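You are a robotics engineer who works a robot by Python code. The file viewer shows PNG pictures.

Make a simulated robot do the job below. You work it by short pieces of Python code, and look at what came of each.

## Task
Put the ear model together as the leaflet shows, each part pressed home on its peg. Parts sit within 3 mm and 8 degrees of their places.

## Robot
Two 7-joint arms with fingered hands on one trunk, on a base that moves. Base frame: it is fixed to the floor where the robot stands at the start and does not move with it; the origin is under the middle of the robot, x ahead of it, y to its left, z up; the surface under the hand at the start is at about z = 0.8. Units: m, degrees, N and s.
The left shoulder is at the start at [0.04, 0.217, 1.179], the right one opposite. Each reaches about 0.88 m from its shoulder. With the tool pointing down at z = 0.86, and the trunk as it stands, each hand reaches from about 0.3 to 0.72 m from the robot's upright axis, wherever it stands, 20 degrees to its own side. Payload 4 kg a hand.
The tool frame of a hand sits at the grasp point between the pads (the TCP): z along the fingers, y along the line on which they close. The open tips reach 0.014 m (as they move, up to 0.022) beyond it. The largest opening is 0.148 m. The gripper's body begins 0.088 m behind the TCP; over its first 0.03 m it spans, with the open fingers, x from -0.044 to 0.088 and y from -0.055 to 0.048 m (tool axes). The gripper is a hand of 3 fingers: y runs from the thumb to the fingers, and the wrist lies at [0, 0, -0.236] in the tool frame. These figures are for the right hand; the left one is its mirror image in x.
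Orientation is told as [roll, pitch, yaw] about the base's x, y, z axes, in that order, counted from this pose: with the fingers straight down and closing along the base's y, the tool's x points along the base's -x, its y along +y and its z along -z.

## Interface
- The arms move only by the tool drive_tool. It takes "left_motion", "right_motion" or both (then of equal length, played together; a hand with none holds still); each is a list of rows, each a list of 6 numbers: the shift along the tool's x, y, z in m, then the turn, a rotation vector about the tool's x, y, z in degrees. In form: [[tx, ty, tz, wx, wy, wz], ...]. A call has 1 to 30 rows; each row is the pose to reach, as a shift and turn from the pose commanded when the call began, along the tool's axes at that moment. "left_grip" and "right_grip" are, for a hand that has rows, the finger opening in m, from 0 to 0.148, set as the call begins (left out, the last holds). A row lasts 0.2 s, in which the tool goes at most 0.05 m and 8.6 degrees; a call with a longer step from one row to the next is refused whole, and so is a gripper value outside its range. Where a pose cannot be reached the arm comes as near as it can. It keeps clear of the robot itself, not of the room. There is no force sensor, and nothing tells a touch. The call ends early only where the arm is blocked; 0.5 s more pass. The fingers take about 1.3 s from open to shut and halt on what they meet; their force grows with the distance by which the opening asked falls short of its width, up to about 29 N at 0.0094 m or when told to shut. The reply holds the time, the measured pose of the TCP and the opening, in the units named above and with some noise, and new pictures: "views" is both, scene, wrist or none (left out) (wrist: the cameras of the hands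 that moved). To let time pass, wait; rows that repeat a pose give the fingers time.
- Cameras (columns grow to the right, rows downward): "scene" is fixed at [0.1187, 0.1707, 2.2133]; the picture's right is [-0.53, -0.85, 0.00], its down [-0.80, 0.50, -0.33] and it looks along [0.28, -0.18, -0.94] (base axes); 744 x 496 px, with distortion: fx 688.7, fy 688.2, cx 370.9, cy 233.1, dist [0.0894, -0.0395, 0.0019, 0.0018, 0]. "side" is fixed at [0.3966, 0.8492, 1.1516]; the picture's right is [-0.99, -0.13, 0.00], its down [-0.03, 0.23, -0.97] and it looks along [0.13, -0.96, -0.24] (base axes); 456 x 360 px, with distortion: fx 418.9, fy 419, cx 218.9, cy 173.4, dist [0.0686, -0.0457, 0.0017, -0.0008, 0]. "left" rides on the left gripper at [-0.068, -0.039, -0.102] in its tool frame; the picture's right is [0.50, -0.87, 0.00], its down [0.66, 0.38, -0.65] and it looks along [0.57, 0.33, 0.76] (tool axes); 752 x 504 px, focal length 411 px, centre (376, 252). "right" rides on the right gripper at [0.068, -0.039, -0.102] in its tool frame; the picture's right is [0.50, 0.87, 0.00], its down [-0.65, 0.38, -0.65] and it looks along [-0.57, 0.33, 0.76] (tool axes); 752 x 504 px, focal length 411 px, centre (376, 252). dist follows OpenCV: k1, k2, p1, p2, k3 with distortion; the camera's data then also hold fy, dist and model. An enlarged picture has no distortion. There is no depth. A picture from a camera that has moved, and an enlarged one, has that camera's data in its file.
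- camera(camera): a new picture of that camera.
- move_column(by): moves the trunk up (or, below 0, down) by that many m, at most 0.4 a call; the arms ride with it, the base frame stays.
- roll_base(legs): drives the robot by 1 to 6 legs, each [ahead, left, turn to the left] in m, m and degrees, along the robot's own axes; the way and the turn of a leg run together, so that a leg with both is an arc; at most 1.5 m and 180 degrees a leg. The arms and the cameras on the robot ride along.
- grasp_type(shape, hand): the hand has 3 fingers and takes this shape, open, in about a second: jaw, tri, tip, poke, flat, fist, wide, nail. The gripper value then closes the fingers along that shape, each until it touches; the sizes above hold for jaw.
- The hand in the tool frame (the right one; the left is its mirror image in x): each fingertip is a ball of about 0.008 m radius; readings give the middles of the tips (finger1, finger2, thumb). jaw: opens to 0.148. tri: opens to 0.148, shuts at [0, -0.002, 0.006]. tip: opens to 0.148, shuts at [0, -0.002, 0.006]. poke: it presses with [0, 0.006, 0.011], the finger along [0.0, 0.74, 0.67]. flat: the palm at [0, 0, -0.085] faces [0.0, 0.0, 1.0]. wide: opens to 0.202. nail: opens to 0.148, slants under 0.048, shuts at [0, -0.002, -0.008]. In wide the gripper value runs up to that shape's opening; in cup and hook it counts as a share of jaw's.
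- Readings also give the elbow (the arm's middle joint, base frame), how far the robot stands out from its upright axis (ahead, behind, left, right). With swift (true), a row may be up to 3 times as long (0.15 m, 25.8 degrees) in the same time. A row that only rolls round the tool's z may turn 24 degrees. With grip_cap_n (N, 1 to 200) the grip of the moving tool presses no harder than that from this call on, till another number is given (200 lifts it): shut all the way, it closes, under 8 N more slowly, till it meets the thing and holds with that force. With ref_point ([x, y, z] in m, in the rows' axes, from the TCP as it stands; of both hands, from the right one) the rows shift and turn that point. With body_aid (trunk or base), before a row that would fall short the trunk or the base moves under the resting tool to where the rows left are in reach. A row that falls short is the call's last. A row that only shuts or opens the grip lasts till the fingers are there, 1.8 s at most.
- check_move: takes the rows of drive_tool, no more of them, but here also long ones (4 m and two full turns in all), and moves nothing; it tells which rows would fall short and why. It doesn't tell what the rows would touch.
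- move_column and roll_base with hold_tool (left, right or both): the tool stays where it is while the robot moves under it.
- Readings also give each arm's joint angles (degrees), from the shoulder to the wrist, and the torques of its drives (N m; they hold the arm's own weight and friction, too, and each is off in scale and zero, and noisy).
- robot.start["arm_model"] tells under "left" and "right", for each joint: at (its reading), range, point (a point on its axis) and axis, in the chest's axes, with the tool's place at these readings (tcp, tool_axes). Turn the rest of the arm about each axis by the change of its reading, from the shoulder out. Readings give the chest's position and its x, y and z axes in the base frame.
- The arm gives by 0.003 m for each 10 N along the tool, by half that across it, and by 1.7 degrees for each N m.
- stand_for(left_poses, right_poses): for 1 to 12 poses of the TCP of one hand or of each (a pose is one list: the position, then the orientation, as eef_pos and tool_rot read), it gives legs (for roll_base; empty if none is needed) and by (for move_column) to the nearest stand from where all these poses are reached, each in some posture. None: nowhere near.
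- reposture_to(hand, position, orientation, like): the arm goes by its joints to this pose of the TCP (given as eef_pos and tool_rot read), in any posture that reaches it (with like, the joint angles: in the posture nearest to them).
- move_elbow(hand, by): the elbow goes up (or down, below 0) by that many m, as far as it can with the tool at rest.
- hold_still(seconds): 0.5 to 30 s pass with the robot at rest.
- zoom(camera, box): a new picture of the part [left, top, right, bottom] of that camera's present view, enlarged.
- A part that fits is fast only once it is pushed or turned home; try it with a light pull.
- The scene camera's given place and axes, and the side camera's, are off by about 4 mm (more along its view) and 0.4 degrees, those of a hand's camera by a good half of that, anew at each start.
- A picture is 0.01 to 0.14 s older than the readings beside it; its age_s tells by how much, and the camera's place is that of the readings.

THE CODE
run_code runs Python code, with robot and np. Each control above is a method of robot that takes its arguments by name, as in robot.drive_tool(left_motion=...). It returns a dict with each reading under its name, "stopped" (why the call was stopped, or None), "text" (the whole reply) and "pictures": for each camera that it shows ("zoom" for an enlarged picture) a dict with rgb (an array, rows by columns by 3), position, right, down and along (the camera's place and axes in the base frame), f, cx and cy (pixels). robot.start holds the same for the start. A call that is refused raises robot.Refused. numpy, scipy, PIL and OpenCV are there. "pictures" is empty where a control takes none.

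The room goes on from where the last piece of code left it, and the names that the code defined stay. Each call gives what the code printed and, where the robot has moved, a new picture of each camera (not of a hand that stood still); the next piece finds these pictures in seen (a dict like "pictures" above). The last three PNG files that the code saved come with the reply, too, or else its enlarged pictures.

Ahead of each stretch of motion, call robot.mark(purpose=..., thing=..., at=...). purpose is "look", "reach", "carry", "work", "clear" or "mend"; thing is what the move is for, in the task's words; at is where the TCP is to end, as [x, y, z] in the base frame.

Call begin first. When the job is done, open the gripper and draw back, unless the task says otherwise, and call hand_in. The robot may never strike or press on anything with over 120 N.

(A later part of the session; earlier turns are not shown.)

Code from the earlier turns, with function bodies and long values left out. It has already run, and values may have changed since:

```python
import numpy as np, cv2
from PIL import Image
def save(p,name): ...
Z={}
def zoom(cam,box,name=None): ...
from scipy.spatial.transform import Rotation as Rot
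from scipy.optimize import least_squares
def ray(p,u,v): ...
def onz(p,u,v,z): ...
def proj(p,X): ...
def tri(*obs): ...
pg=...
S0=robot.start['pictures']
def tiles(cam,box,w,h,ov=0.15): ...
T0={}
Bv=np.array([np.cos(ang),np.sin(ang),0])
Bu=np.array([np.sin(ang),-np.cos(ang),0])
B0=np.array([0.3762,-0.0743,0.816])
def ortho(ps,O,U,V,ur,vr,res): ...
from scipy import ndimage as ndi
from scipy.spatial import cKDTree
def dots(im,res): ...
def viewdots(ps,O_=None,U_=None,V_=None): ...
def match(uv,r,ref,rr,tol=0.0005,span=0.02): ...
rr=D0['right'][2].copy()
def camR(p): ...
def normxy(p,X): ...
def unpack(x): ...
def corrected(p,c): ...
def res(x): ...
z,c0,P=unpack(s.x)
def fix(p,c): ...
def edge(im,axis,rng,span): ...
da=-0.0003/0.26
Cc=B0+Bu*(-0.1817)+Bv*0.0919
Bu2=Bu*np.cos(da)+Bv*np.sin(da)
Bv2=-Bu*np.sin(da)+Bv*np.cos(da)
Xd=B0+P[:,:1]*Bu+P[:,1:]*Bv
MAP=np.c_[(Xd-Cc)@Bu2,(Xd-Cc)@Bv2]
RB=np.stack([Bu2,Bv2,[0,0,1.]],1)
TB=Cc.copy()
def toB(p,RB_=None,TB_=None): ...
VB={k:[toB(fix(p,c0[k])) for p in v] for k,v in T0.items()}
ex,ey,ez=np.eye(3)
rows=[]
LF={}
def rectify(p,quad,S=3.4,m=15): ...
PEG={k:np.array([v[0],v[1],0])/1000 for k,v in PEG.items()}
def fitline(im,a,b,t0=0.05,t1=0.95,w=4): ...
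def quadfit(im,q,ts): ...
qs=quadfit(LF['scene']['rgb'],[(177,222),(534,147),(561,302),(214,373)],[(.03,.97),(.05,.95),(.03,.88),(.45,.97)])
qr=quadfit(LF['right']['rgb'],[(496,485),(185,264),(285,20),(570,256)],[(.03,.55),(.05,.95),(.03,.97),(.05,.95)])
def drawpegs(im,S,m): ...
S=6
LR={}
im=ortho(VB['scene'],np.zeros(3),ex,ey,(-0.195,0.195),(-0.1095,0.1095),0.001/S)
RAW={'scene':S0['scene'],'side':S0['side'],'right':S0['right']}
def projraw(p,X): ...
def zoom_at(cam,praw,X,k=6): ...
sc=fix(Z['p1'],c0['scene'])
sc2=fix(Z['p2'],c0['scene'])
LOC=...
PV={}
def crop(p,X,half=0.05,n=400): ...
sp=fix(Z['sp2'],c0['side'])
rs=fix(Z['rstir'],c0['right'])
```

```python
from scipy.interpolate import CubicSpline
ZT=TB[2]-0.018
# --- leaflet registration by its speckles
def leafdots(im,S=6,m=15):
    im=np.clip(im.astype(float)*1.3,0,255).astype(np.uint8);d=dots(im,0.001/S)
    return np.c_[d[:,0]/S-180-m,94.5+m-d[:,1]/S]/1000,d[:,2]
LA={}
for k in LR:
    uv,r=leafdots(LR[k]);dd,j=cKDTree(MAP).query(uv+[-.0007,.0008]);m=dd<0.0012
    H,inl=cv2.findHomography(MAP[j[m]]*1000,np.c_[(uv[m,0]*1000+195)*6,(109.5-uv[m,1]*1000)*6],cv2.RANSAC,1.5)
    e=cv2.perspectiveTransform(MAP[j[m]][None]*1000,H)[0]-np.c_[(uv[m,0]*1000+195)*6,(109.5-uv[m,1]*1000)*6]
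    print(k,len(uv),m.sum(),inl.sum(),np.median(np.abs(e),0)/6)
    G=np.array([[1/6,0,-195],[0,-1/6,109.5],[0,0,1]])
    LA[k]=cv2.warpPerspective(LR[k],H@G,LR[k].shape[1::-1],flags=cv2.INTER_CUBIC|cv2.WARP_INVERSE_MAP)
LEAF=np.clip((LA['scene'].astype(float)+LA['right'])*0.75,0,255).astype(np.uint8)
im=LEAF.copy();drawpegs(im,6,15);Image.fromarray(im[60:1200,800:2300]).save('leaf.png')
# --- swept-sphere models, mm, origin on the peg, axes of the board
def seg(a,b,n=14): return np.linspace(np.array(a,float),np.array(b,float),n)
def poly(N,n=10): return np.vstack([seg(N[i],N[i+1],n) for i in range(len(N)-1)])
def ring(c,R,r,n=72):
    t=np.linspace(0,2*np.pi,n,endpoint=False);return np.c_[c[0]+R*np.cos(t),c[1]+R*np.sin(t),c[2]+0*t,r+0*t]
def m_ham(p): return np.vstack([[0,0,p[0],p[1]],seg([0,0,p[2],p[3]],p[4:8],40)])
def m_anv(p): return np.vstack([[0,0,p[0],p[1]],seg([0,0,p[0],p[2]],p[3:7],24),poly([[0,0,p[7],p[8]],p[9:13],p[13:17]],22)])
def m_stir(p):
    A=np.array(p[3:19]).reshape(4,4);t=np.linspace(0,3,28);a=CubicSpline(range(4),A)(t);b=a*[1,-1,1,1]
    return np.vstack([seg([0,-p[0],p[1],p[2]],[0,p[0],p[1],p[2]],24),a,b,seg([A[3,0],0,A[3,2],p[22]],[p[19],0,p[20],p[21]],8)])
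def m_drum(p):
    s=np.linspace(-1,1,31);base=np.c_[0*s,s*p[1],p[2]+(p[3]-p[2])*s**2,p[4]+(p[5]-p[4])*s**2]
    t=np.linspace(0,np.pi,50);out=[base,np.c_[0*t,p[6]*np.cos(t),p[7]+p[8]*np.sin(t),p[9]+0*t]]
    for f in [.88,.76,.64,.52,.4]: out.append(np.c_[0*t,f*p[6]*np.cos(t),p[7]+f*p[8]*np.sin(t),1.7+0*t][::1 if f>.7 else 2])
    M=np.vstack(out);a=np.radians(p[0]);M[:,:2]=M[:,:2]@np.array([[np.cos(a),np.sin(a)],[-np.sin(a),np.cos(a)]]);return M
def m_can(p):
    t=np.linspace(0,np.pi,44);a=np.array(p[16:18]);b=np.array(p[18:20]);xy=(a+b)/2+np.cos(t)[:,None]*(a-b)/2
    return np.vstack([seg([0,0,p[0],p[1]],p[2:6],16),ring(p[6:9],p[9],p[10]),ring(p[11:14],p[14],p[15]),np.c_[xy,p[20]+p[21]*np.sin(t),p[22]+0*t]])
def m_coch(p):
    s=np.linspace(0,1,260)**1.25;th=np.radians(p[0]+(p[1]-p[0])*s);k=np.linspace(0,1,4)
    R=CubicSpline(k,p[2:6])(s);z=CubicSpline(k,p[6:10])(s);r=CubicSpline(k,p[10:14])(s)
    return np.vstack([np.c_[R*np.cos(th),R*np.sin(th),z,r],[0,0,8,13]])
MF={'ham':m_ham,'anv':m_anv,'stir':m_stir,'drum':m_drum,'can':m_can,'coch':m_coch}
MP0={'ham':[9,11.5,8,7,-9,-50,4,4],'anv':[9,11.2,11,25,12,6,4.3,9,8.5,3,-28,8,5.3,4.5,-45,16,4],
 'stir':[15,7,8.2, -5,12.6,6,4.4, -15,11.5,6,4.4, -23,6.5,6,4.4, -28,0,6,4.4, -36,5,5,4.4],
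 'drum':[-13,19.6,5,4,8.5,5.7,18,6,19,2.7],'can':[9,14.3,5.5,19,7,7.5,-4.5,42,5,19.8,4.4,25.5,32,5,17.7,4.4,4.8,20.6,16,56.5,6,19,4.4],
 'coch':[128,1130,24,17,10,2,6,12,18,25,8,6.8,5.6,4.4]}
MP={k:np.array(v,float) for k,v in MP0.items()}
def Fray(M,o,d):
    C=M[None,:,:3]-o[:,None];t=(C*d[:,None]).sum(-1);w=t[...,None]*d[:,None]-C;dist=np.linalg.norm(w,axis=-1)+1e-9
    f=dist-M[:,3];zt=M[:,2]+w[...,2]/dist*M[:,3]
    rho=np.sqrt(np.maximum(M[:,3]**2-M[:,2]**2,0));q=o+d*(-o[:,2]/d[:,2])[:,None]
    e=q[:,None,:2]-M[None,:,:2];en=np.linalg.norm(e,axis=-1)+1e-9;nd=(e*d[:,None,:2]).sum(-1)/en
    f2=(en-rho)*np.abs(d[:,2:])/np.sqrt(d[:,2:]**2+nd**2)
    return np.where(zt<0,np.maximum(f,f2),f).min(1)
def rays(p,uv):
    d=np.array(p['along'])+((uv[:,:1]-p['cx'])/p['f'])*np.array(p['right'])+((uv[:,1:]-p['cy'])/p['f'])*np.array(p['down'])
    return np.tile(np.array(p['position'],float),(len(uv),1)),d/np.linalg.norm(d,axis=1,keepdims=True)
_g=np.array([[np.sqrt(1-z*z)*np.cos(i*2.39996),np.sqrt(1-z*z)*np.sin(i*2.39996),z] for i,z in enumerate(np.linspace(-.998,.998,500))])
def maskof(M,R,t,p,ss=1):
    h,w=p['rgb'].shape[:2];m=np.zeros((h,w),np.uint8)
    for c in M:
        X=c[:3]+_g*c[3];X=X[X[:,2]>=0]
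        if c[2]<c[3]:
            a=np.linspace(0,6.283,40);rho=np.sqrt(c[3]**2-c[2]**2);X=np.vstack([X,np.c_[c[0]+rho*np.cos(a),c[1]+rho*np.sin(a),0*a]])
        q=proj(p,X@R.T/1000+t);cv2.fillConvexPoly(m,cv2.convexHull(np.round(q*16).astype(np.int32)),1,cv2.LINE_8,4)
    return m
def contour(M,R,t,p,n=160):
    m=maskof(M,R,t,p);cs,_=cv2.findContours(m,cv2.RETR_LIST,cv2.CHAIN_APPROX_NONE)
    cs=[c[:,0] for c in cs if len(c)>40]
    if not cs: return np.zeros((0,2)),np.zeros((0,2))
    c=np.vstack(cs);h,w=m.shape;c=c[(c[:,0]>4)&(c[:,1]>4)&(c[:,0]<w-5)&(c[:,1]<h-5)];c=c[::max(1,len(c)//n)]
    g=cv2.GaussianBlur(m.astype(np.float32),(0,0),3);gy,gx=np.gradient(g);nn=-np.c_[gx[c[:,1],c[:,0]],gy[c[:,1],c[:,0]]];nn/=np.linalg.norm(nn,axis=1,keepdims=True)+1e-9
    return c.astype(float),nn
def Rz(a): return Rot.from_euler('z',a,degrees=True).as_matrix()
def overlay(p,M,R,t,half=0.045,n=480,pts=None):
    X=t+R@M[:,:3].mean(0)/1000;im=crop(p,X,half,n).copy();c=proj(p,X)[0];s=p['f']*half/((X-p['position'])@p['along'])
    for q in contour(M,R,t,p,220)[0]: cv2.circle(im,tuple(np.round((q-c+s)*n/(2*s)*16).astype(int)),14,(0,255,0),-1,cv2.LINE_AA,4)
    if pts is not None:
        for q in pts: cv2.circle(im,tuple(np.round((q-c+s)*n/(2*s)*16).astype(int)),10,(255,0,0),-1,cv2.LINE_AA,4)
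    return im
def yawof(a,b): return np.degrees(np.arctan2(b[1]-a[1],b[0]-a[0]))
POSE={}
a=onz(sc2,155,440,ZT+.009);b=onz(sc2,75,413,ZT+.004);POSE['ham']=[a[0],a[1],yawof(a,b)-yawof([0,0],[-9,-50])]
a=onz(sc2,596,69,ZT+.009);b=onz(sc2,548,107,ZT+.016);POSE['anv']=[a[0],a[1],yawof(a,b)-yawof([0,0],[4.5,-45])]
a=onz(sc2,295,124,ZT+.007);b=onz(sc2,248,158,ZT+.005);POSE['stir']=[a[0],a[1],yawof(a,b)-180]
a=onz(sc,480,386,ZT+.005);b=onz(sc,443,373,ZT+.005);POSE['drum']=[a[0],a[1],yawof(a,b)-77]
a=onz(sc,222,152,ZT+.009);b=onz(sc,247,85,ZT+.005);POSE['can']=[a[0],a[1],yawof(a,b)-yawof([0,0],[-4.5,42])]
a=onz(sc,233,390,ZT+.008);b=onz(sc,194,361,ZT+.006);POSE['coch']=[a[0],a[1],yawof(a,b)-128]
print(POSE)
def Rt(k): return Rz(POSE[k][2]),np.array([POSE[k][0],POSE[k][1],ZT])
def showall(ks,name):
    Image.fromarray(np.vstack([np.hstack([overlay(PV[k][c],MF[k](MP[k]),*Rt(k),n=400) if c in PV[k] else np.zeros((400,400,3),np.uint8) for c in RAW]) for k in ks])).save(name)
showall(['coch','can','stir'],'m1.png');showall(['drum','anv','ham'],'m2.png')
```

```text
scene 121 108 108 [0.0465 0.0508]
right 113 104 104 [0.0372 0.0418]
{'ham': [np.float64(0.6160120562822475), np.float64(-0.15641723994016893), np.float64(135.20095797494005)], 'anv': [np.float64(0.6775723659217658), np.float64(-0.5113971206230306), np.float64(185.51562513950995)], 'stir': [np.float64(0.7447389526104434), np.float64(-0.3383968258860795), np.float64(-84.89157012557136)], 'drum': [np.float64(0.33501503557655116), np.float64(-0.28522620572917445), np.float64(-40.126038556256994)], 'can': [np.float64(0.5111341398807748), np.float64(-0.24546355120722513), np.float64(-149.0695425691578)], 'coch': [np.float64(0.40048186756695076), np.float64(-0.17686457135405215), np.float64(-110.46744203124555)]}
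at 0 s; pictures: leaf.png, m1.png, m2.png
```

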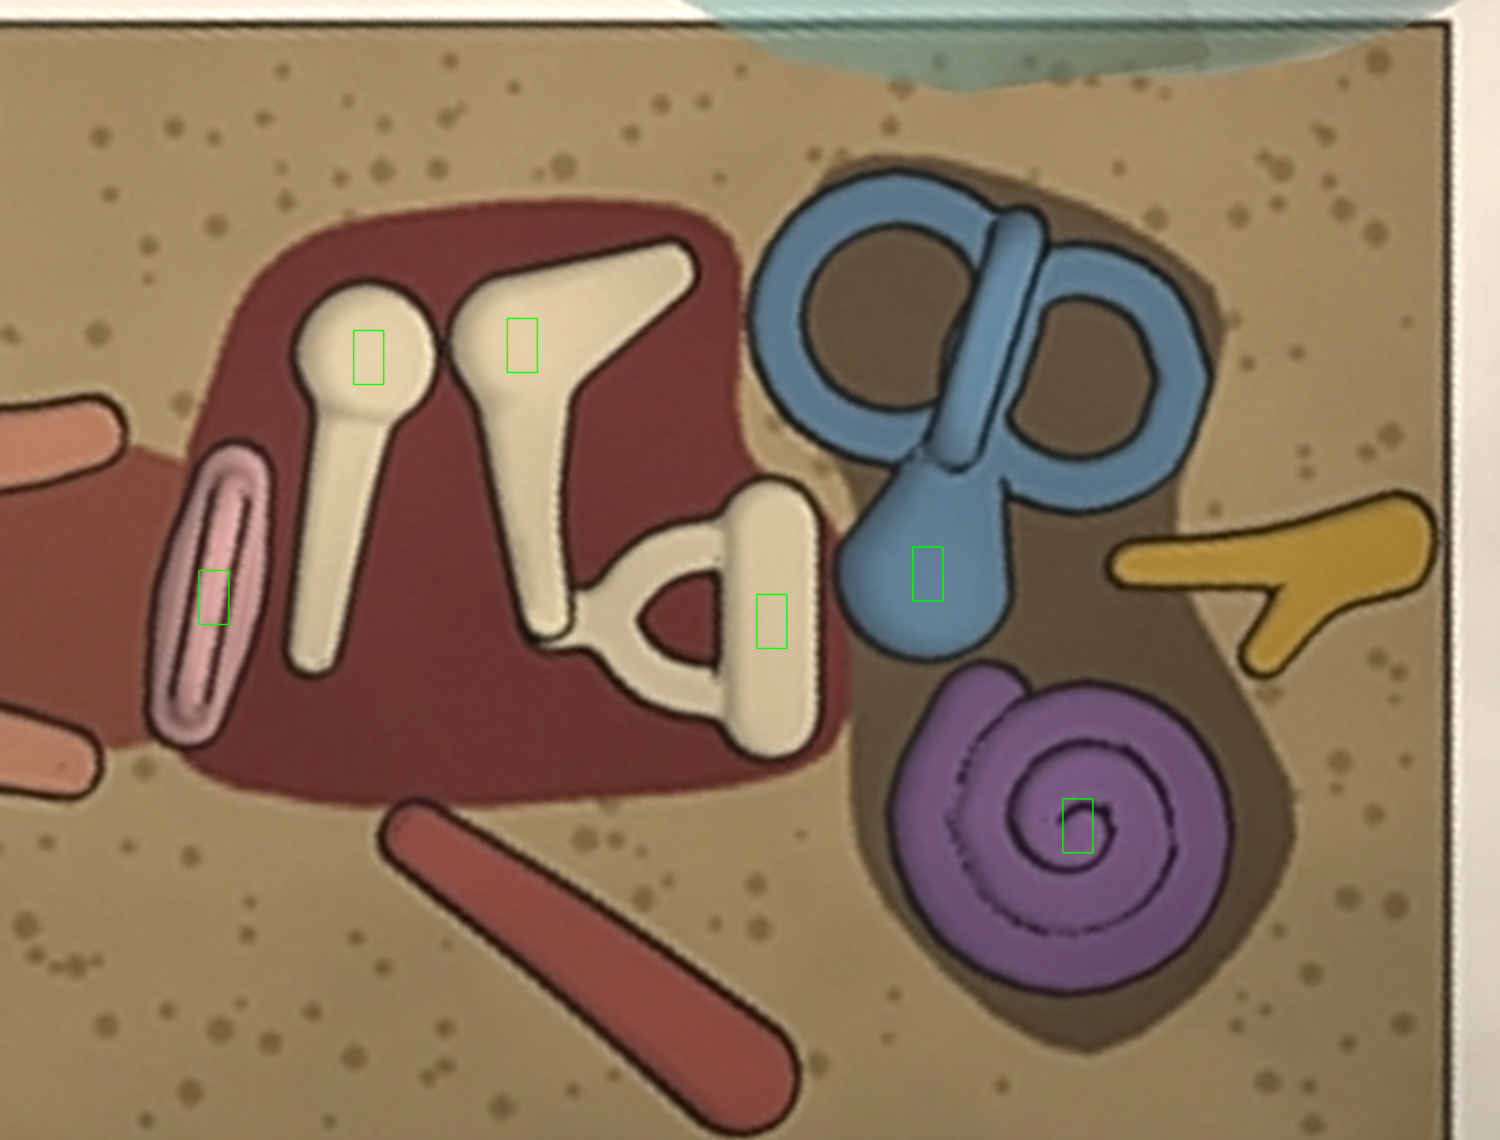

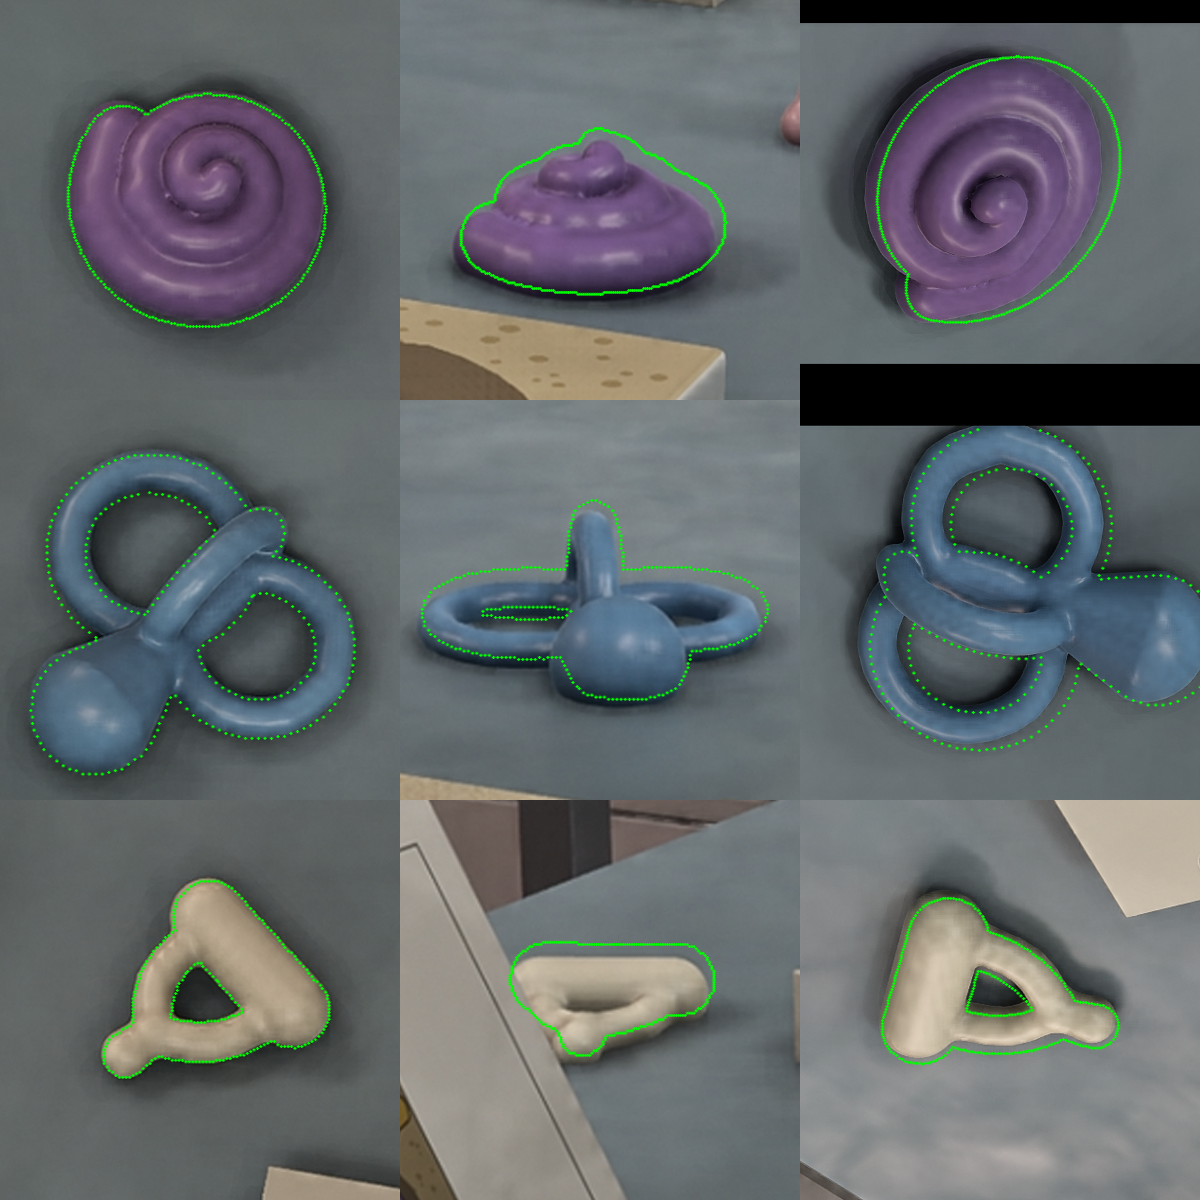

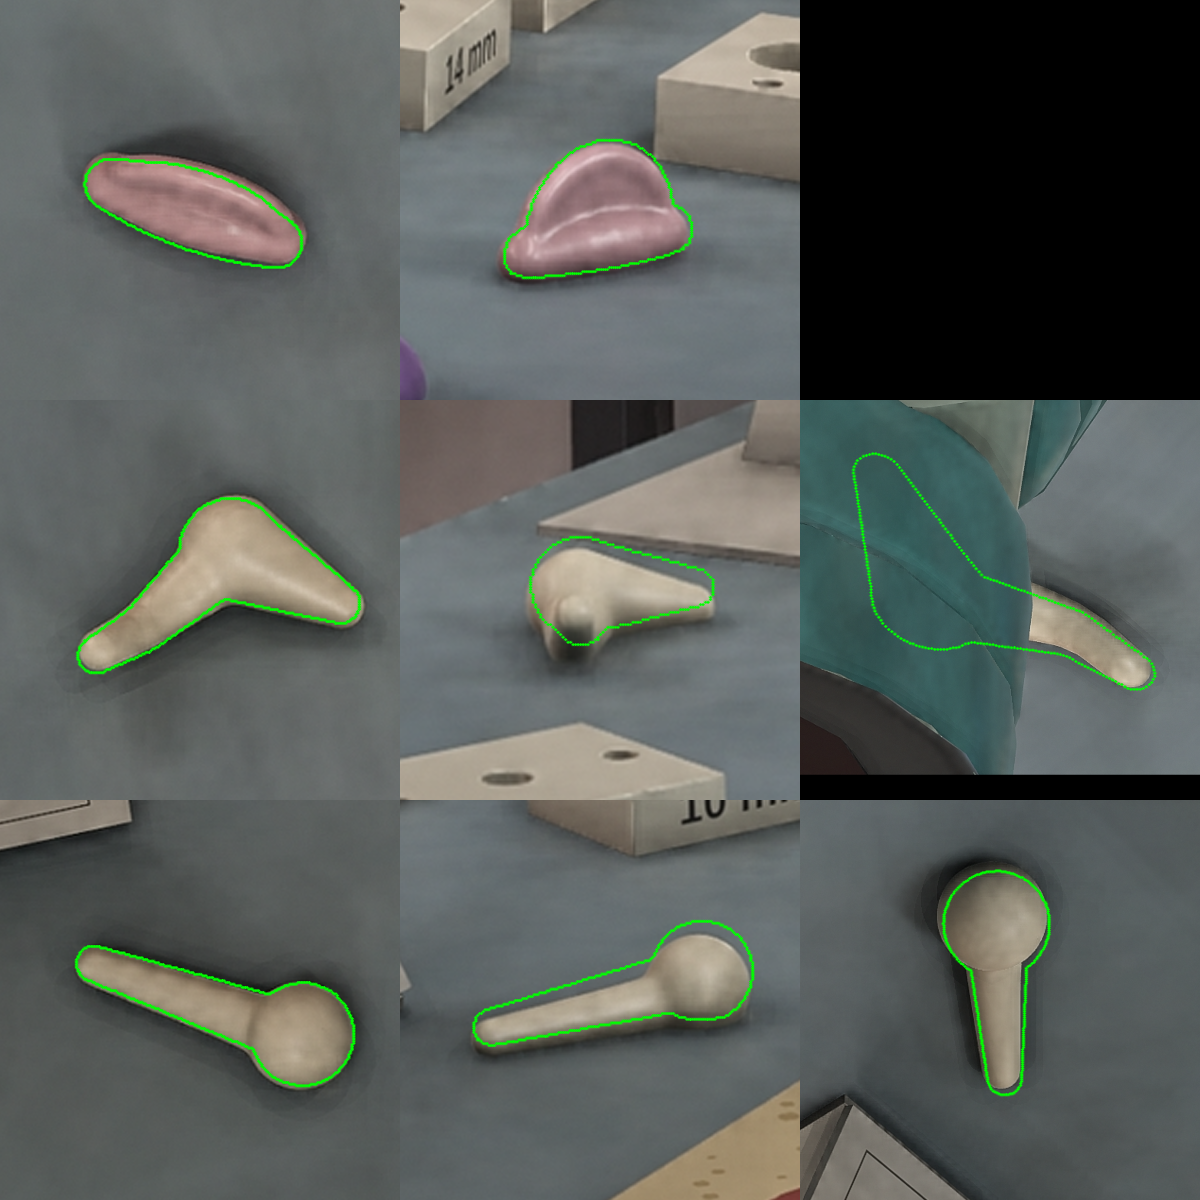

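```python
def feat(rgb,k):
    f=cv2.GaussianBlur(np.asarray(rgb,np.float32),(0,0),0.8);R,G,B=f[...,0],f[...,1],f[...,2];s=(R+G+B)/3+25
    if k=='coch': return np.clip(((R+B)/2-G)/s,0,.25)/.25
    if k=='can': return np.clip((B-R)/s,0.08,.40)/.32
    if k=='drum': return np.clip((R-G)/s,-.02,.2)/.22
    return np.clip((R-B)/s,-.08,.14)/.22*0.6+np.log(s)*0.6
def edges(M,R,t,p,F,wmm,n=160,thr=0.04,bad=None):
    c,nn=contour(M,R,t,p,n);px=p['f']/((t-p['position'])@p['along'])/1000;L=max(3,wmm*px)
    ss=np.arange(-L,L+.01,0.5);q=c[:,None]+ss[None,:,None]*nn[:,None];tg=np.c_[-nn[:,1],nn[:,0]]
    pr=np.mean([ndi.map_coordinates(F,[q[...,1]+j*tg[:,1:],q[...,0]+j*tg[:,:1]],order=1,mode='nearest') for j in(-1.5,0,1.5)],0)
    g=-ndi.gaussian_filter1d(pr,1.5,axis=1,order=1,mode='nearest')*2
    i=(g*np.exp(-.5*(ss/L)**2)).argmax(1);ok=(g[np.arange(len(c)),i]>thr)&(i>0)&(i<len(ss)-1)
    e=q[np.arange(len(c)),i]
    if bad is not None:
        h,w=bad.shape;ok&=~bad[np.clip(e[:,1].round().astype(int),0,h-1),np.clip(e[:,0].round().astype(int),0,w-1)]
    return e[ok]
def teal(rgb,dil=6):
    f=cv2.GaussianBlur(np.asarray(rgb,np.float32),(0,0),1.5);R,G,B=f[...,0],f[...,1],f[...,2]
    m=(G>R*1.32+3)&(G>B*0.93);return ndi.binary_dilation(ndi.binary_opening(m,iterations=2),iterations=dil)
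LEAFP=dict(rgb=LEAF,position=np.array([0,0,10.]),right=ex,down=-ey,along=-ez,f=60000.,cx=195*6-0.4*6,cy=109.5*6-0.55*6)
def leafedges(M,k,wmm):
    c,nn=contour(M,np.eye(3),PEG[k],LEAFP,200);L=wmm*6;ss=np.arange(-L,L+.01,0.5);q=c[:,None]+ss[None,:,None]*nn[:,None]
    g=LEAF.astype(float).max(2);pr=ndi.map_coordinates(g,[q[...,1],q[...,0]],order=1)
    gg=ndi.gaussian_filter1d(pr,2,axis=1,order=1,mode='nearest');i=gg.argmin(1);ok=(i>0)&(i<len(ss)-1)
    return q[np.arange(len(c)),i][ok]
def local(p,uv,R,t):
    o,d=rays(p,uv);return (o-t)@R*1000,d@R
DZ={k:0. for k in MP};OFF={k:{} for k in MP}
def Rt(k): return Rz(POSE[k][2]),np.array([POSE[k][0],POSE[k][1],ZT+DZ[k]])
def fitpart(k,ws=(3.5,2.5,1.5,1.0),zsig=1.5,shape=True):
    vs=list(PV[k]);Fs={c:feat(PV[k][c]['rgb'],k) for c in vs};bad={c:teal(PV[k][c]['rgb']) if c not in('scene','side') else None for c in vs}
    p0=np.array(MP0[k],float);sg=np.full(len(p0),2.5)
    if k=='coch': sg[0]=10;sg[1]=40
    for c in vs: OFF[k].setdefault(c,np.zeros(2))
    def vw(c,off):
        p=dict(PV[k][c]);p['position']=p['position']+(off[0]*p['right']+off[1]*p['down'])/1000;return p
    lo=-0.5
    for w in ws:
        M=MF[k](MP[k]);R,t=Rt(k)
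        E={c:edges(M,R,t,vw(c,OFF[k][c]),Fs[c],w,120,bad=bad[c]) for c in vs};EL=leafedges(M,k,min(w,1.6));oL,dL=local(LEAFP,EL,np.eye(3),PEG[k])
        n=len(p0)
        def f(x):
            M=MF[k](x[:n]);R=Rz(x[n+2]);t=np.array([x[n],x[n+1],ZT*1000+x[n+3]])/1000;r=[]
            for i,c in enumerate(vs):
                of=x[n+7+2*i:n+9+2*i]
                if len(E[c]): r.append(Fray(M,*local(vw(c,of),E[c],R,t))/0.25)
                r.append(of/0.15)
            r.append((Fray(M,oL+[x[n+5],x[n+6],0],dL)-x[n+4])/0.3);r=np.concatenate(r);r=r/(1+(r/1.5)**2)**.3
            return np.r_[r,(x[:n]-p0)/sg*2,x[n+3]/zsig*3,x[n+5:n+7]/(0.02 if k=='coch' else 0.3)]
        x0=np.r_[MP[k],POSE[k][0]*1000,POSE[k][1]*1000,POSE[k][2],DZ[k]*1000,lo,0,0,np.concatenate([OFF[k][c] for c in vs])]
        def jac(x):
            f0=f(x);return np.stack([(f(x+np.eye(len(x))[i]*0.02)-f0)/0.02 for i in range(len(x))],1)
        s=least_squares(f,x0,jac=jac,max_nfev=7);x=s.x
        MP[k]=x[:n];POSE[k]=[x[n]/1000,x[n+1]/1000,x[n+2]];DZ[k]=x[n+3]/1000;lo=x[n+4]
        for i,c in enumerate(vs): OFF[k][c]=x[n+7+2*i:n+9+2*i]
    print(k,np.array(POSE[k]),'dz',round(DZ[k]*1000,2),'leaf',x[n+4:n+7].round(2),'rms',np.sqrt(np.mean(s.fun**2)).round(2),{c:OFF[k][c].round(2) for c in vs});print('   ',MP[k].round(1))
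import time
ZT=TB[2]-0.020
for k in ['ham','stir','anv','drum']:
    t0=time.time();fitpart(k);print(time.time()-t0)
showall(['stir','drum','anv','ham'],'m2.png')
```

```text
ham [  0.6173  -0.1565 135.6142] dz 0.81 leaf [-0.69  0.    0.1 ] rms 0.42 {'scene': array([-0.04,  0.16]), 'side': array([-0.1 ,  0.04]), 'right': array([ 0.02, -0.03])}
    [  6.3  12.1   4.3   7.3  -9.  -48.9   2.1   4.6]
4.604686260223389
stir [  0.747   -0.3394 -84.1256] dz 0.84 leaf [-0.69  0.    0.07] rms 0.51 {'scene': array([-0.16,  0.22]), 'side': array([-0.07,  0.04]), 'right': array([-0.06, -0.02])}
    [ 15.    4.2   8.7  -4.7  12.9   2.9   5.1 -15.1  11.3   2.7   4.7 -21.8   7.5   2.7   4.7 -28.1  -1.4   2.6   4.8 -35.8   2.7   5.6   4.9]
19.317432165145874
anv [  0.6787  -0.5138 184.8875] dz 0.69 leaf [-0.71  0.04  0.11] rms 0.47 {'scene': array([-0.02,  0.17]), 'side': array([-0.1 ,  0.02]), 'right': array([-0.05, -0.01])}
    [  6.2  11.2  12.   24.8  12.1   2.2   5.1   3.7   9.7   1.8 -28.4   3.3   5.4   4.4 -45.   14.6   4.6]
10.856399297714233
drum [  0.336   -0.2866 -39.9384] dz 0.8 leaf [-0.7   0.05  0.08] rms 0.36 {'scene': array([0.03, 0.13]), 'side': array([-0.09,  0.05])}
    [-11.8  19.6   3.8   3.7   8.9   6.4  19.    5.7  18.5   3.6]
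21.326128244400024
at 0 s; pictures: m2.png
```

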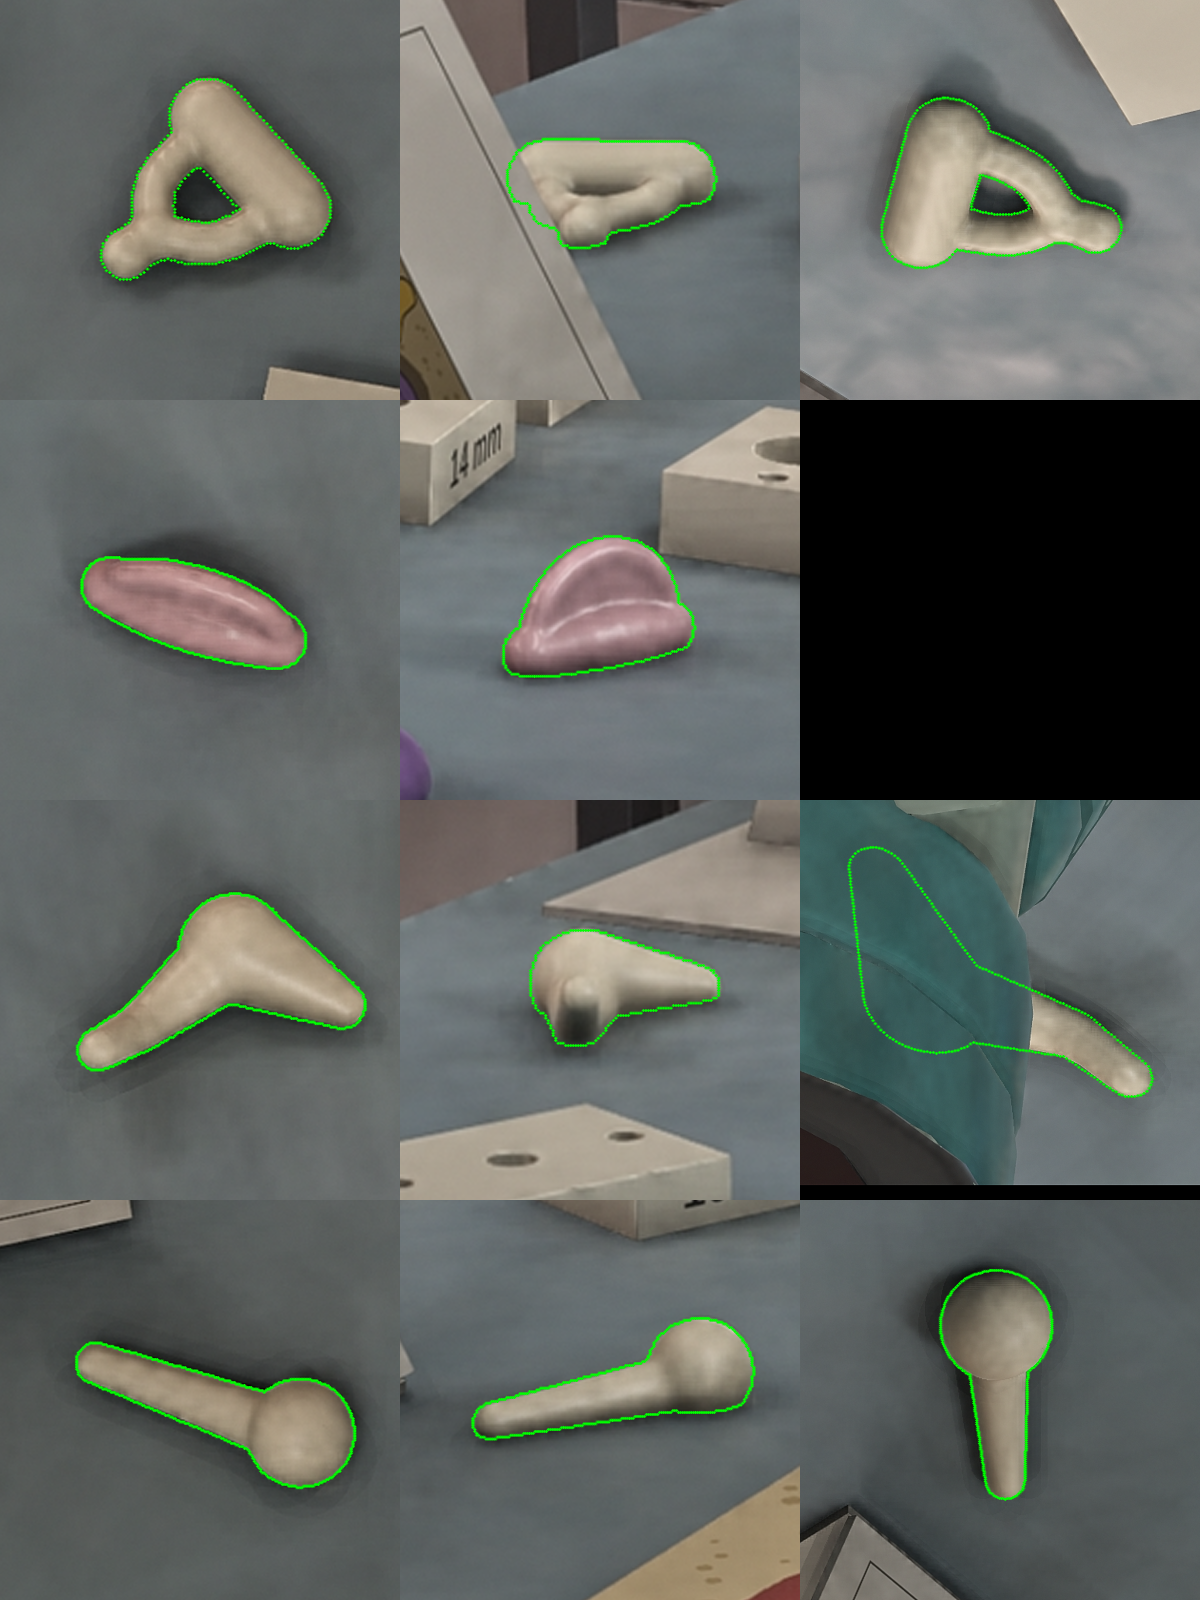

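```python
for k in ['can','coch']:
    t0=time.time();fitpart(k);print(time.time()-t0)
showall(['coch','can'],'m1.png')
im=LEAF.copy()
for k in MP:
    for q in contour(MF[k](MP[k]),np.eye(3),PEG[k],LEAFP,150)[0]: cv2.circle(im,tuple(q.astype(int)),2,(0,255,0),-1)
Image.fromarray(im[160:1100,900:2100]).save('leaf.png')
```

```text
can [   0.5132   -0.2469 -150.6168] dz 0.6 leaf [-0.52  0.05  0.37] rms 0.57 {'scene': array([-0.04,  0.04]), 'side': array([-0.19, -0.03]), 'right': array([ 0.04, -0.09])}
    [ 5.5 14.5  5.9 18.9  5.7  7.  -4.8 42.6  2.5 19.7  4.5 25.1 32.5  2.3 17.8  4.5  4.4 20.5 16.1 56.6  4.1 18.9  4.4]
25.994906187057495
coch [   0.4025   -0.1786 -109.2271] dz 0.63 leaf [-0.66 -0.    0.02] rms 0.51 {'scene': array([ 0.03, -0.04]), 'side': array([-0.06,  0.08]), 'right': array([0.23, 0.01])}
    [ 128.  1098.5   24.2   16.8    8.2    3.5    4.8    9.9   17.6   25.     7.6    6.2    4.9    2. ]
41.27801012992859
at 0 s; pictures: m1.png, leaf.png
```

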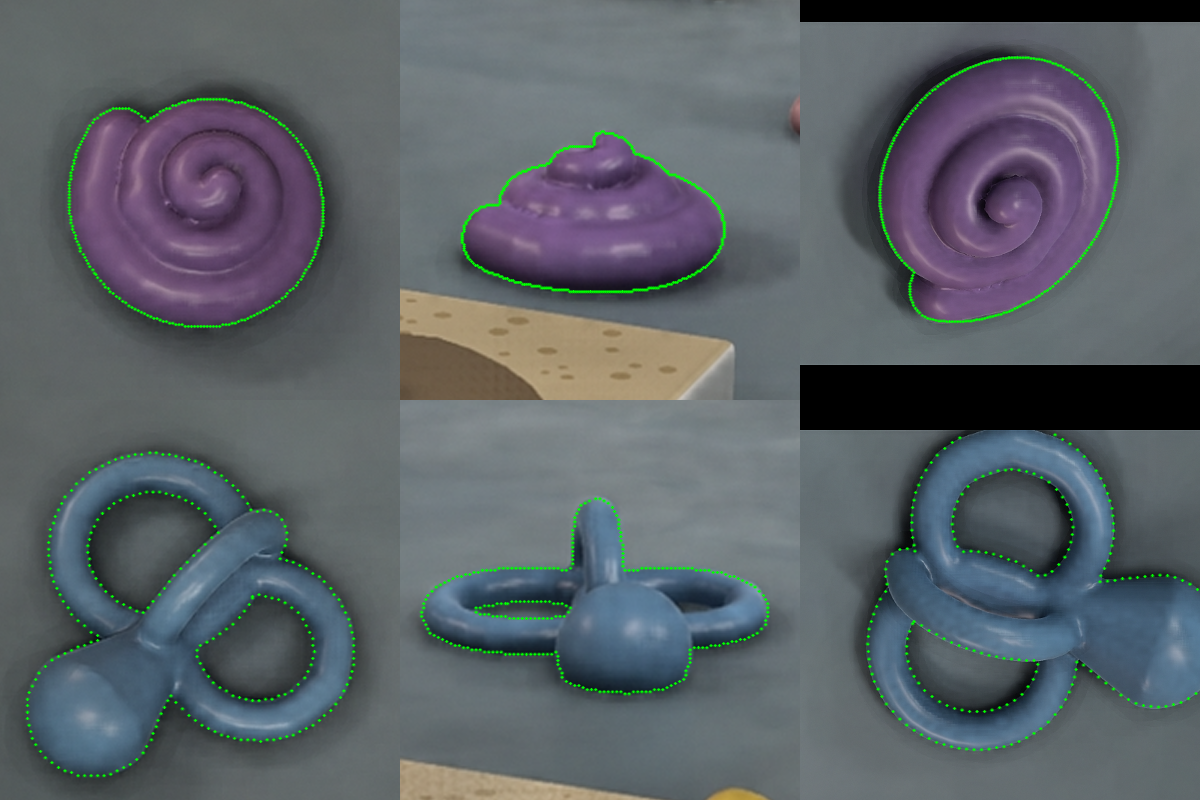

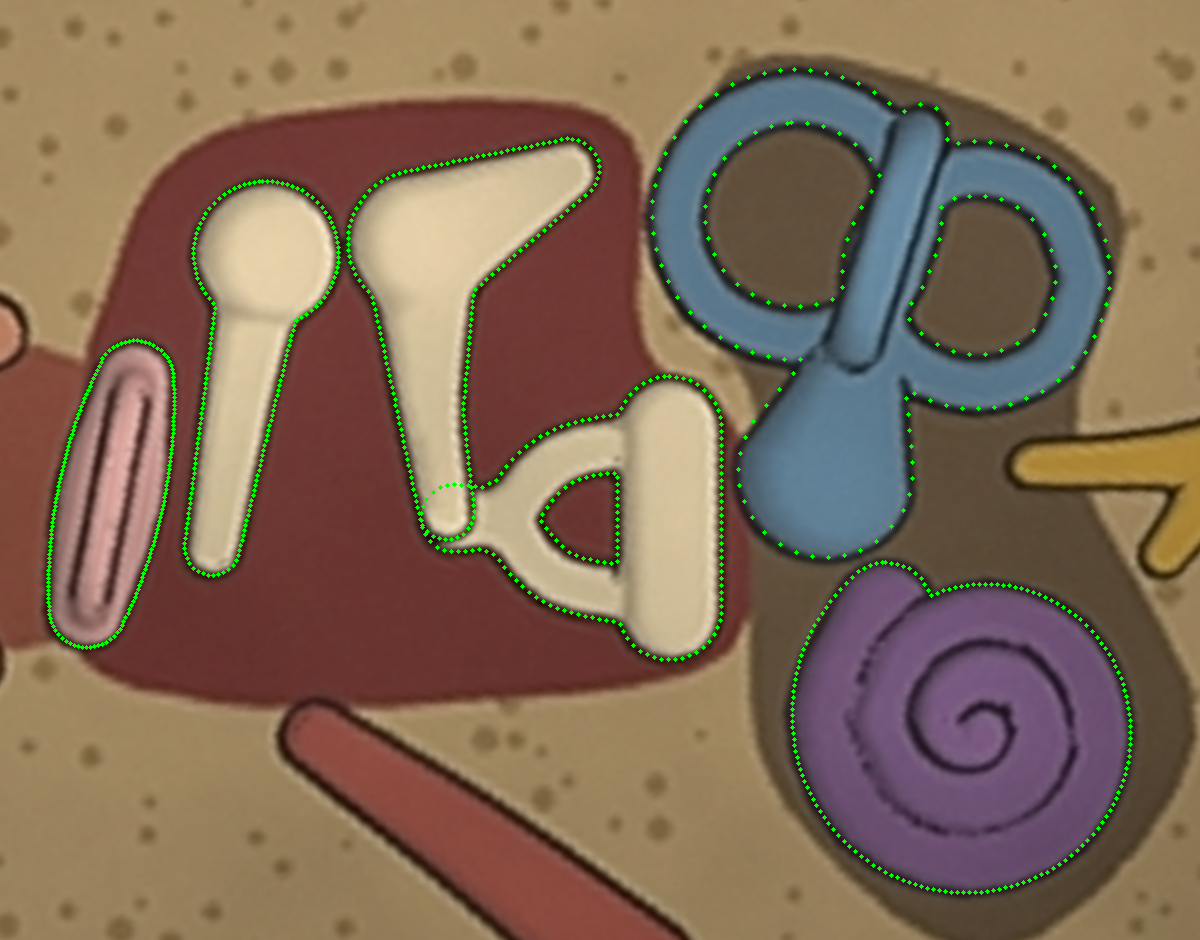

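```python
ZT=TB[2]-0.01925
for k in DZ: DZ[k]-=0.00075
MOD={k:MF[k](MP[k]) for k in MP}
ORDER=['coch','can','stir','drum','anv','ham']
FIXED=np.vstack([poly([[127.2,5.2,2.5,4.2],[155,7,3,5.5],[171.7,9.2,4,8]]),seg([160,5,3,5],[149.3,-9.7,2.5,4.2]),seg([7.5,-39.3,3,5.7],[62.5,-80,5,9.5],30),
   seg([-45.5,27,4,6.5],[-115,22,6,7],30),seg([-49.7,-28,4,6.3],[-120,-27,6,7],30)])
def obstacles(k):
    L=[FIXED]
    for j in ORDER:
        if j==k: continue
        c=np.r_[PEG[j]*1000,0]
        if ORDER.index(j)<ORDER.index(k): L.append(MOD[j]+c)
        else: L.append(np.array([[0,y,z,3] for y in(-2.5,0,2.5) for z in(1,4.2)])+c)
    return np.vstack(L)-np.r_[PEG[k]*1000,0]
def contact(M,c,a,zt,rt=8):
    d=np.array([np.cos(a),np.sin(a),0]);C=M[:,:3]-[c[0],c[1],zt];t=C@d;h2=(M[:,3]+rt)**2-((C*C).sum(1)-t*t)
    r=np.where(h2>0,t+np.sqrt(np.maximum(h2,0)),-99);i=r.argmax();n=r[i]*d-C[i];n/=np.linalg.norm(n)
    return r[i],np.degrees(np.arccos(np.clip(n@d,-1,1))),n
def fingerpts(c,a,r,zt,slant=25):
    s=np.linspace(0,30,7);rr_=r+s*np.sin(np.radians(slant));return np.c_[c[0]+rr_*np.cos(a),c[1]+rr_*np.sin(a),zt+s*np.cos(np.radians(slant))]
def clearance(Ob,c,phi,r,zt):
    return [float((np.linalg.norm(fingerpts(c,np.radians(phi+120*j),r,zt)[:,None]-Ob[None,:,:3],axis=-1)-Ob[:,3]-8).min()) for j in range(3)]
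def solveg(k,phi,c,zt):
    M=MOD[k];c=np.array(c,float);A=np.radians(phi+120*np.arange(3));D=np.c_[np.cos(A),np.sin(A)]
    for it in range(40):
        r=np.array([contact(M,c,a,zt)[0] for a in A])
        if r.min()<0: return None
        st=(r-r.mean())@D*(2/3);c+=np.clip(st,-3,3)*0.8
        if np.abs(st).max()<0.02: break
    else: return None
    return c,r.mean(),[contact(M,c,a,zt)[1] for a in A]
def search(k,zt,starts,step=5):
    Ob=obstacles(k);out=[]
    for phi in np.arange(0,120,step):
        sols=[]
        for c in starts:
            s=solveg(k,phi,c,zt)
            if s is None or any(np.linalg.norm(s[0]-q[0])<1 for q in sols): continue
            sols.append(s);out.append((phi,*s,clearance(Ob,s[0],phi,s[1],zt),clearance(Ob,s[0],phi,s[1]+2.5,zt)))
    return out
def pr(o): print(f'  phi {o[0]:3.0f} c {o[1].round(1)} r {o[2]:.1f} ang {np.round(o[3])} clear {np.round(o[4],1)} open {np.round(o[5],1)}')
for k,zt,st in [('coch',9.5,[(0,0)]),('can',11,[(0,0),(5,25)]),('stir',9.5,[(0,0),(-10,0),(-5,10),(-5,-10),(-20,0)]),('drum',9.5,[(0,0)]),('drum',19,[(0,0)]),('anv',9.5,[(0,0),(5,-5)]),('ham',10,[(0,0)])]:
    print(k,zt)
    for o in search(k,zt,st):
        if max(o[3])<42 and min(o[4])>-1.5: pr(o)
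```

```text
coch 9.5
  phi   0 c [-2.7  1.2] r 36.3 ang [ 9. 19. 14.] clear [15.9 -1.4 18.5] open [16.2 -3.4 16.8]
  phi   5 c [-3.   1.2] r 36.3 ang [ 7. 18. 14.] clear [12.9 -0.9 20.7] open [13.  -2.6 19.2]
  phi  10 c [-3.1  0.9] r 36.2 ang [ 9. 18. 13.] clear [10.1  1.1 23.3] open [10.  -0.2 22.1]
  phi  15 c [-3.2  0.6] r 36.1 ang [ 6. 18. 13.] clear [ 7.5  3.8 26.1] open [ 7.   2.9 25.2]
  phi  20 c [-3.3  0.4] r 36.0 ang [ 7. 17. 13.] clear [ 5.   6.8 29.1] open [ 4.3  6.2 28.4]
  phi  25 c [-3.3  0.1] r 35.9 ang [ 5. 18. 13.] clear [ 2.8 10.1 32. ] open [ 1.8  8.4 31.6]
  phi  30 c [-3.3 -0.2] r 35.7 ang [ 6. 18. 13.] clear [ 1.1 11.  35.1] open [-0.3  8.8 34.9]
  phi  35 c [-3.3 -0.5] r 35.6 ang [ 8. 18. 12.] clear [ 0.1 12.2 38.2] open [-1.7 10.2 38.2]
  phi  40 c [-3.3 -0.8] r 35.5 ang [ 5. 17. 12.] clear [-0.1 14.1 41.3] open [-2.1 12.3 41.5]
  phi  45 c [-3.2 -1.1] r 35.4 ang [ 6. 17. 11.] clear [ 0.5 16.5 44.3] open [-1.3 15.  44.8]
  phi  50 c [-3.2 -1.4] r 35.2 ang [ 8. 17. 12.] clear [ 1.9 19.3 47.4] open [ 0.3 18.  48. ]
  phi  55 c [-3.  -1.7] r 35.1 ang [ 5. 16. 11.] clear [ 3.8 22.3 50.4] open [ 2.5 21.2 51.2]
  phi  60 c [-2.9 -1.9] r 35.0 ang [ 7. 16. 11.] clear [ 4.3 25.4 51.1] open [ 2.3 24.1 52.8]
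  phi  65 c [-2.7 -2.2] r 34.9 ang [ 4. 17. 10.] clear [ 3.4 22.8 49. ] open [ 1.4 21.3 50.7]
  phi  70 c [-2.6 -2.5] r 34.7 ang [ 5. 17. 11.] clear [ 2.6 20.4 46.8] open [ 0.6 18.7 48.4]
  phi  75 c [-2.4 -2.7] r 34.6 ang [ 7. 16. 10.] clear [ 2.4 18.2 44.5] open [ 0.3 16.4 46. ]
  phi  80 c [-2.1 -2.9] r 34.5 ang [ 4. 16. 10.] clear [ 2.9 16.2 42.2] open [ 0.8 14.3 43.5]
  phi  85 c [-1.9 -3.1] r 34.3 ang [ 6. 15.  9.] clear [ 4.  14.7 39.7] open [ 2.1 12.7 40.9]
  phi  90 c [-1.6 -3.3] r 34.2 ang [ 7. 15.  8.] clear [ 5.7 13.9 37.1] open [ 4.1 11.7 38.3]
  phi  95 c [-1.3 -3.4] r 34.1 ang [ 5. 16.  9.] clear [ 7.7 13.7 34.6] open [ 6.4 11.5 35.6]
  phi 105 c [-1.5 -0.9] r 35.4 ang [36. 14.  7.] clear [ 5.5 14.5 26.8] open [ 4.2 12.4 27.6]
  phi 110 c [-1.9  0.2] r 35.9 ang [29. 14.  7.] clear [ 2.3 15.4 22.9] open [ 0.8 13.4 23.6]
  phi 115 c [-2.3  0.9] r 36.2 ang [23. 14.  7.] clear [-0.2 16.7 19.3] open [-2.  14.9 19.8]
can 11
stir 9.5
  phi  70 c [-11.8  -1.2] r 34.0 ang [27. 39. 18.] clear [-0.6 18.5  3.2] open [-2.3 17.1  1.5]
  phi  90 c [-8.   1.2] r 27.5 ang [35. 34. 34.] clear [ 5.8 20.3  0.7] open [ 4.4 18.2  0.1]
  phi  95 c [-8.2  0.5] r 26.4 ang [40. 34. 32.] clear [ 8.6 19.5 -0.9] open [ 7.5 17.3 -0.9]
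drum 9.5
  phi  15 c [ -3.5 -14.1] r 18.2 ang [36. 40. 24.] clear [22.6 13.9  2.4] open [21.9 12.3  2.6]
  phi  20 c [ -2.7 -14.3] r 18.1 ang [40. 36. 24.] clear [23.5 12.5  4.8] open [23.1 13.7  5.1]
  phi  75 c [ 3.5 14.1] r 18.2 ang [24. 36. 40.] clear [ 8.3  4.7 26.8] open [ 7.1  4.8 25.7]
  phi  80 c [ 2.7 14.3] r 18.1 ang [24. 40. 36.] clear [10.3  5.8 25.4] open [ 9.4  6.1 25.3]
drum 19
  phi   5 c [ -3.9 -13.2] r 13.1 ang [15. 39. 29.] clear [25.1 17.7  6.5] open [24.9 17.4  5.6]
  phi  10 c [ -3.6 -13.8] r 13.0 ang [17. 35. 28.] clear [25.4 16.5  7.4] open [25.5 17.4  6.7]
  phi  15 c [ -3.2 -14.1] r 12.9 ang [24. 30. 27.] clear [25.8 15.4  8.4] open [26.2 16.2  7.9]
  phi  20 c [ -2.8 -14.2] r 12.9 ang [30. 24. 27.] clear [26.2 14.5  9.6] open [27.  15.2  9.3]
  phi  25 c [ -2.3 -14.1] r 13.0 ang [35. 17. 28.] clear [26.8 13.8 10.8] open [28.  14.3 10.7]
  phi  30 c [ -1.8 -13.8] r 13.1 ang [39. 16. 29.] clear [27.6 13.3 12.2] open [29.2 13.6 12.2]
  phi  65 c [ 3.9 13.2] r 13.1 ang [29. 15. 39.] clear [14.3  9.  27.7] open [12.5  8.2 30. ]
  phi  70 c [ 3.6 13.8] r 13.0 ang [28. 17. 35.] clear [14.8  9.3 27.3] open [13.2  8.7 29.5]
  phi  75 c [ 3.2 14.1] r 12.9 ang [27. 24. 30.] clear [15.5  9.8 27. ] open [14.2  9.4 28.2]
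  phi  80 c [ 2.8 14.2] r 12.9 ang [27. 30. 24.] clear [14.2 10.4 26.3] open [14.7 10.2 27. ]
  phi  85 c [ 2.3 14.1] r 13.0 ang [28. 35. 17.] clear [12.9 11.2 25.5] open [13.2 11.2 26.1]
  phi  90 c [ 1.8 13.8] r 13.1 ang [29. 39. 16.] clear [11.5 12.2 25. ] open [11.6 12.4 25.3]
anv 9.5
  phi  85 c [0.4 0.3] r 20.2 ang [20.  9. 17.] clear [23.5 -0.9 13.5] open [25.2 -2.  11.5]
  phi  90 c [ 0.6 -0.1] r 20.2 ang [14.  9. 20.] clear [22.1  0.7 14.1] open [23.7 -0.1 12. ]
  phi  95 c [ 1.  -0.4] r 20.3 ang [11. 10. 26.] clear [20.9  2.5 14.2] open [22.3  2.1 12.1]
  phi 100 c [ 1.6 -0.5] r 20.5 ang [10. 10. 32.] clear [19.9  4.6 12.5] open [21.1  4.4 10.6]
  phi 105 c [ 1.5 -1.1] r 21.1 ang [10. 36. 36.] clear [18.2  6.6 11.3] open [19.3  6.7  9.3]
  phi 110 c [ 1.3 -1.9] r 21.9 ang [10. 41. 40.] clear [16.1  8.8 10.2] open [17.2  9.3  8.1]
ham 10
  phi  65 c [0. 0.] r 19.8 ang [11. 11. 11.] clear [3.8 5.8 1.4] open [4.6 5.5 0.6]
  phi  70 c [0. 0.] r 19.8 ang [11. 11. 11.] clear [ 5.4  4.3 -0. ] open [ 6.4  3.7 -1. ]
  phi  75 c [0. 0.] r 19.8 ang [11. 11. 11.] clear [ 6.9  2.7 -1.4] open [ 8.1  1.9 -2.5]
at 0 s; pictures: none, as the robot has not moved
```

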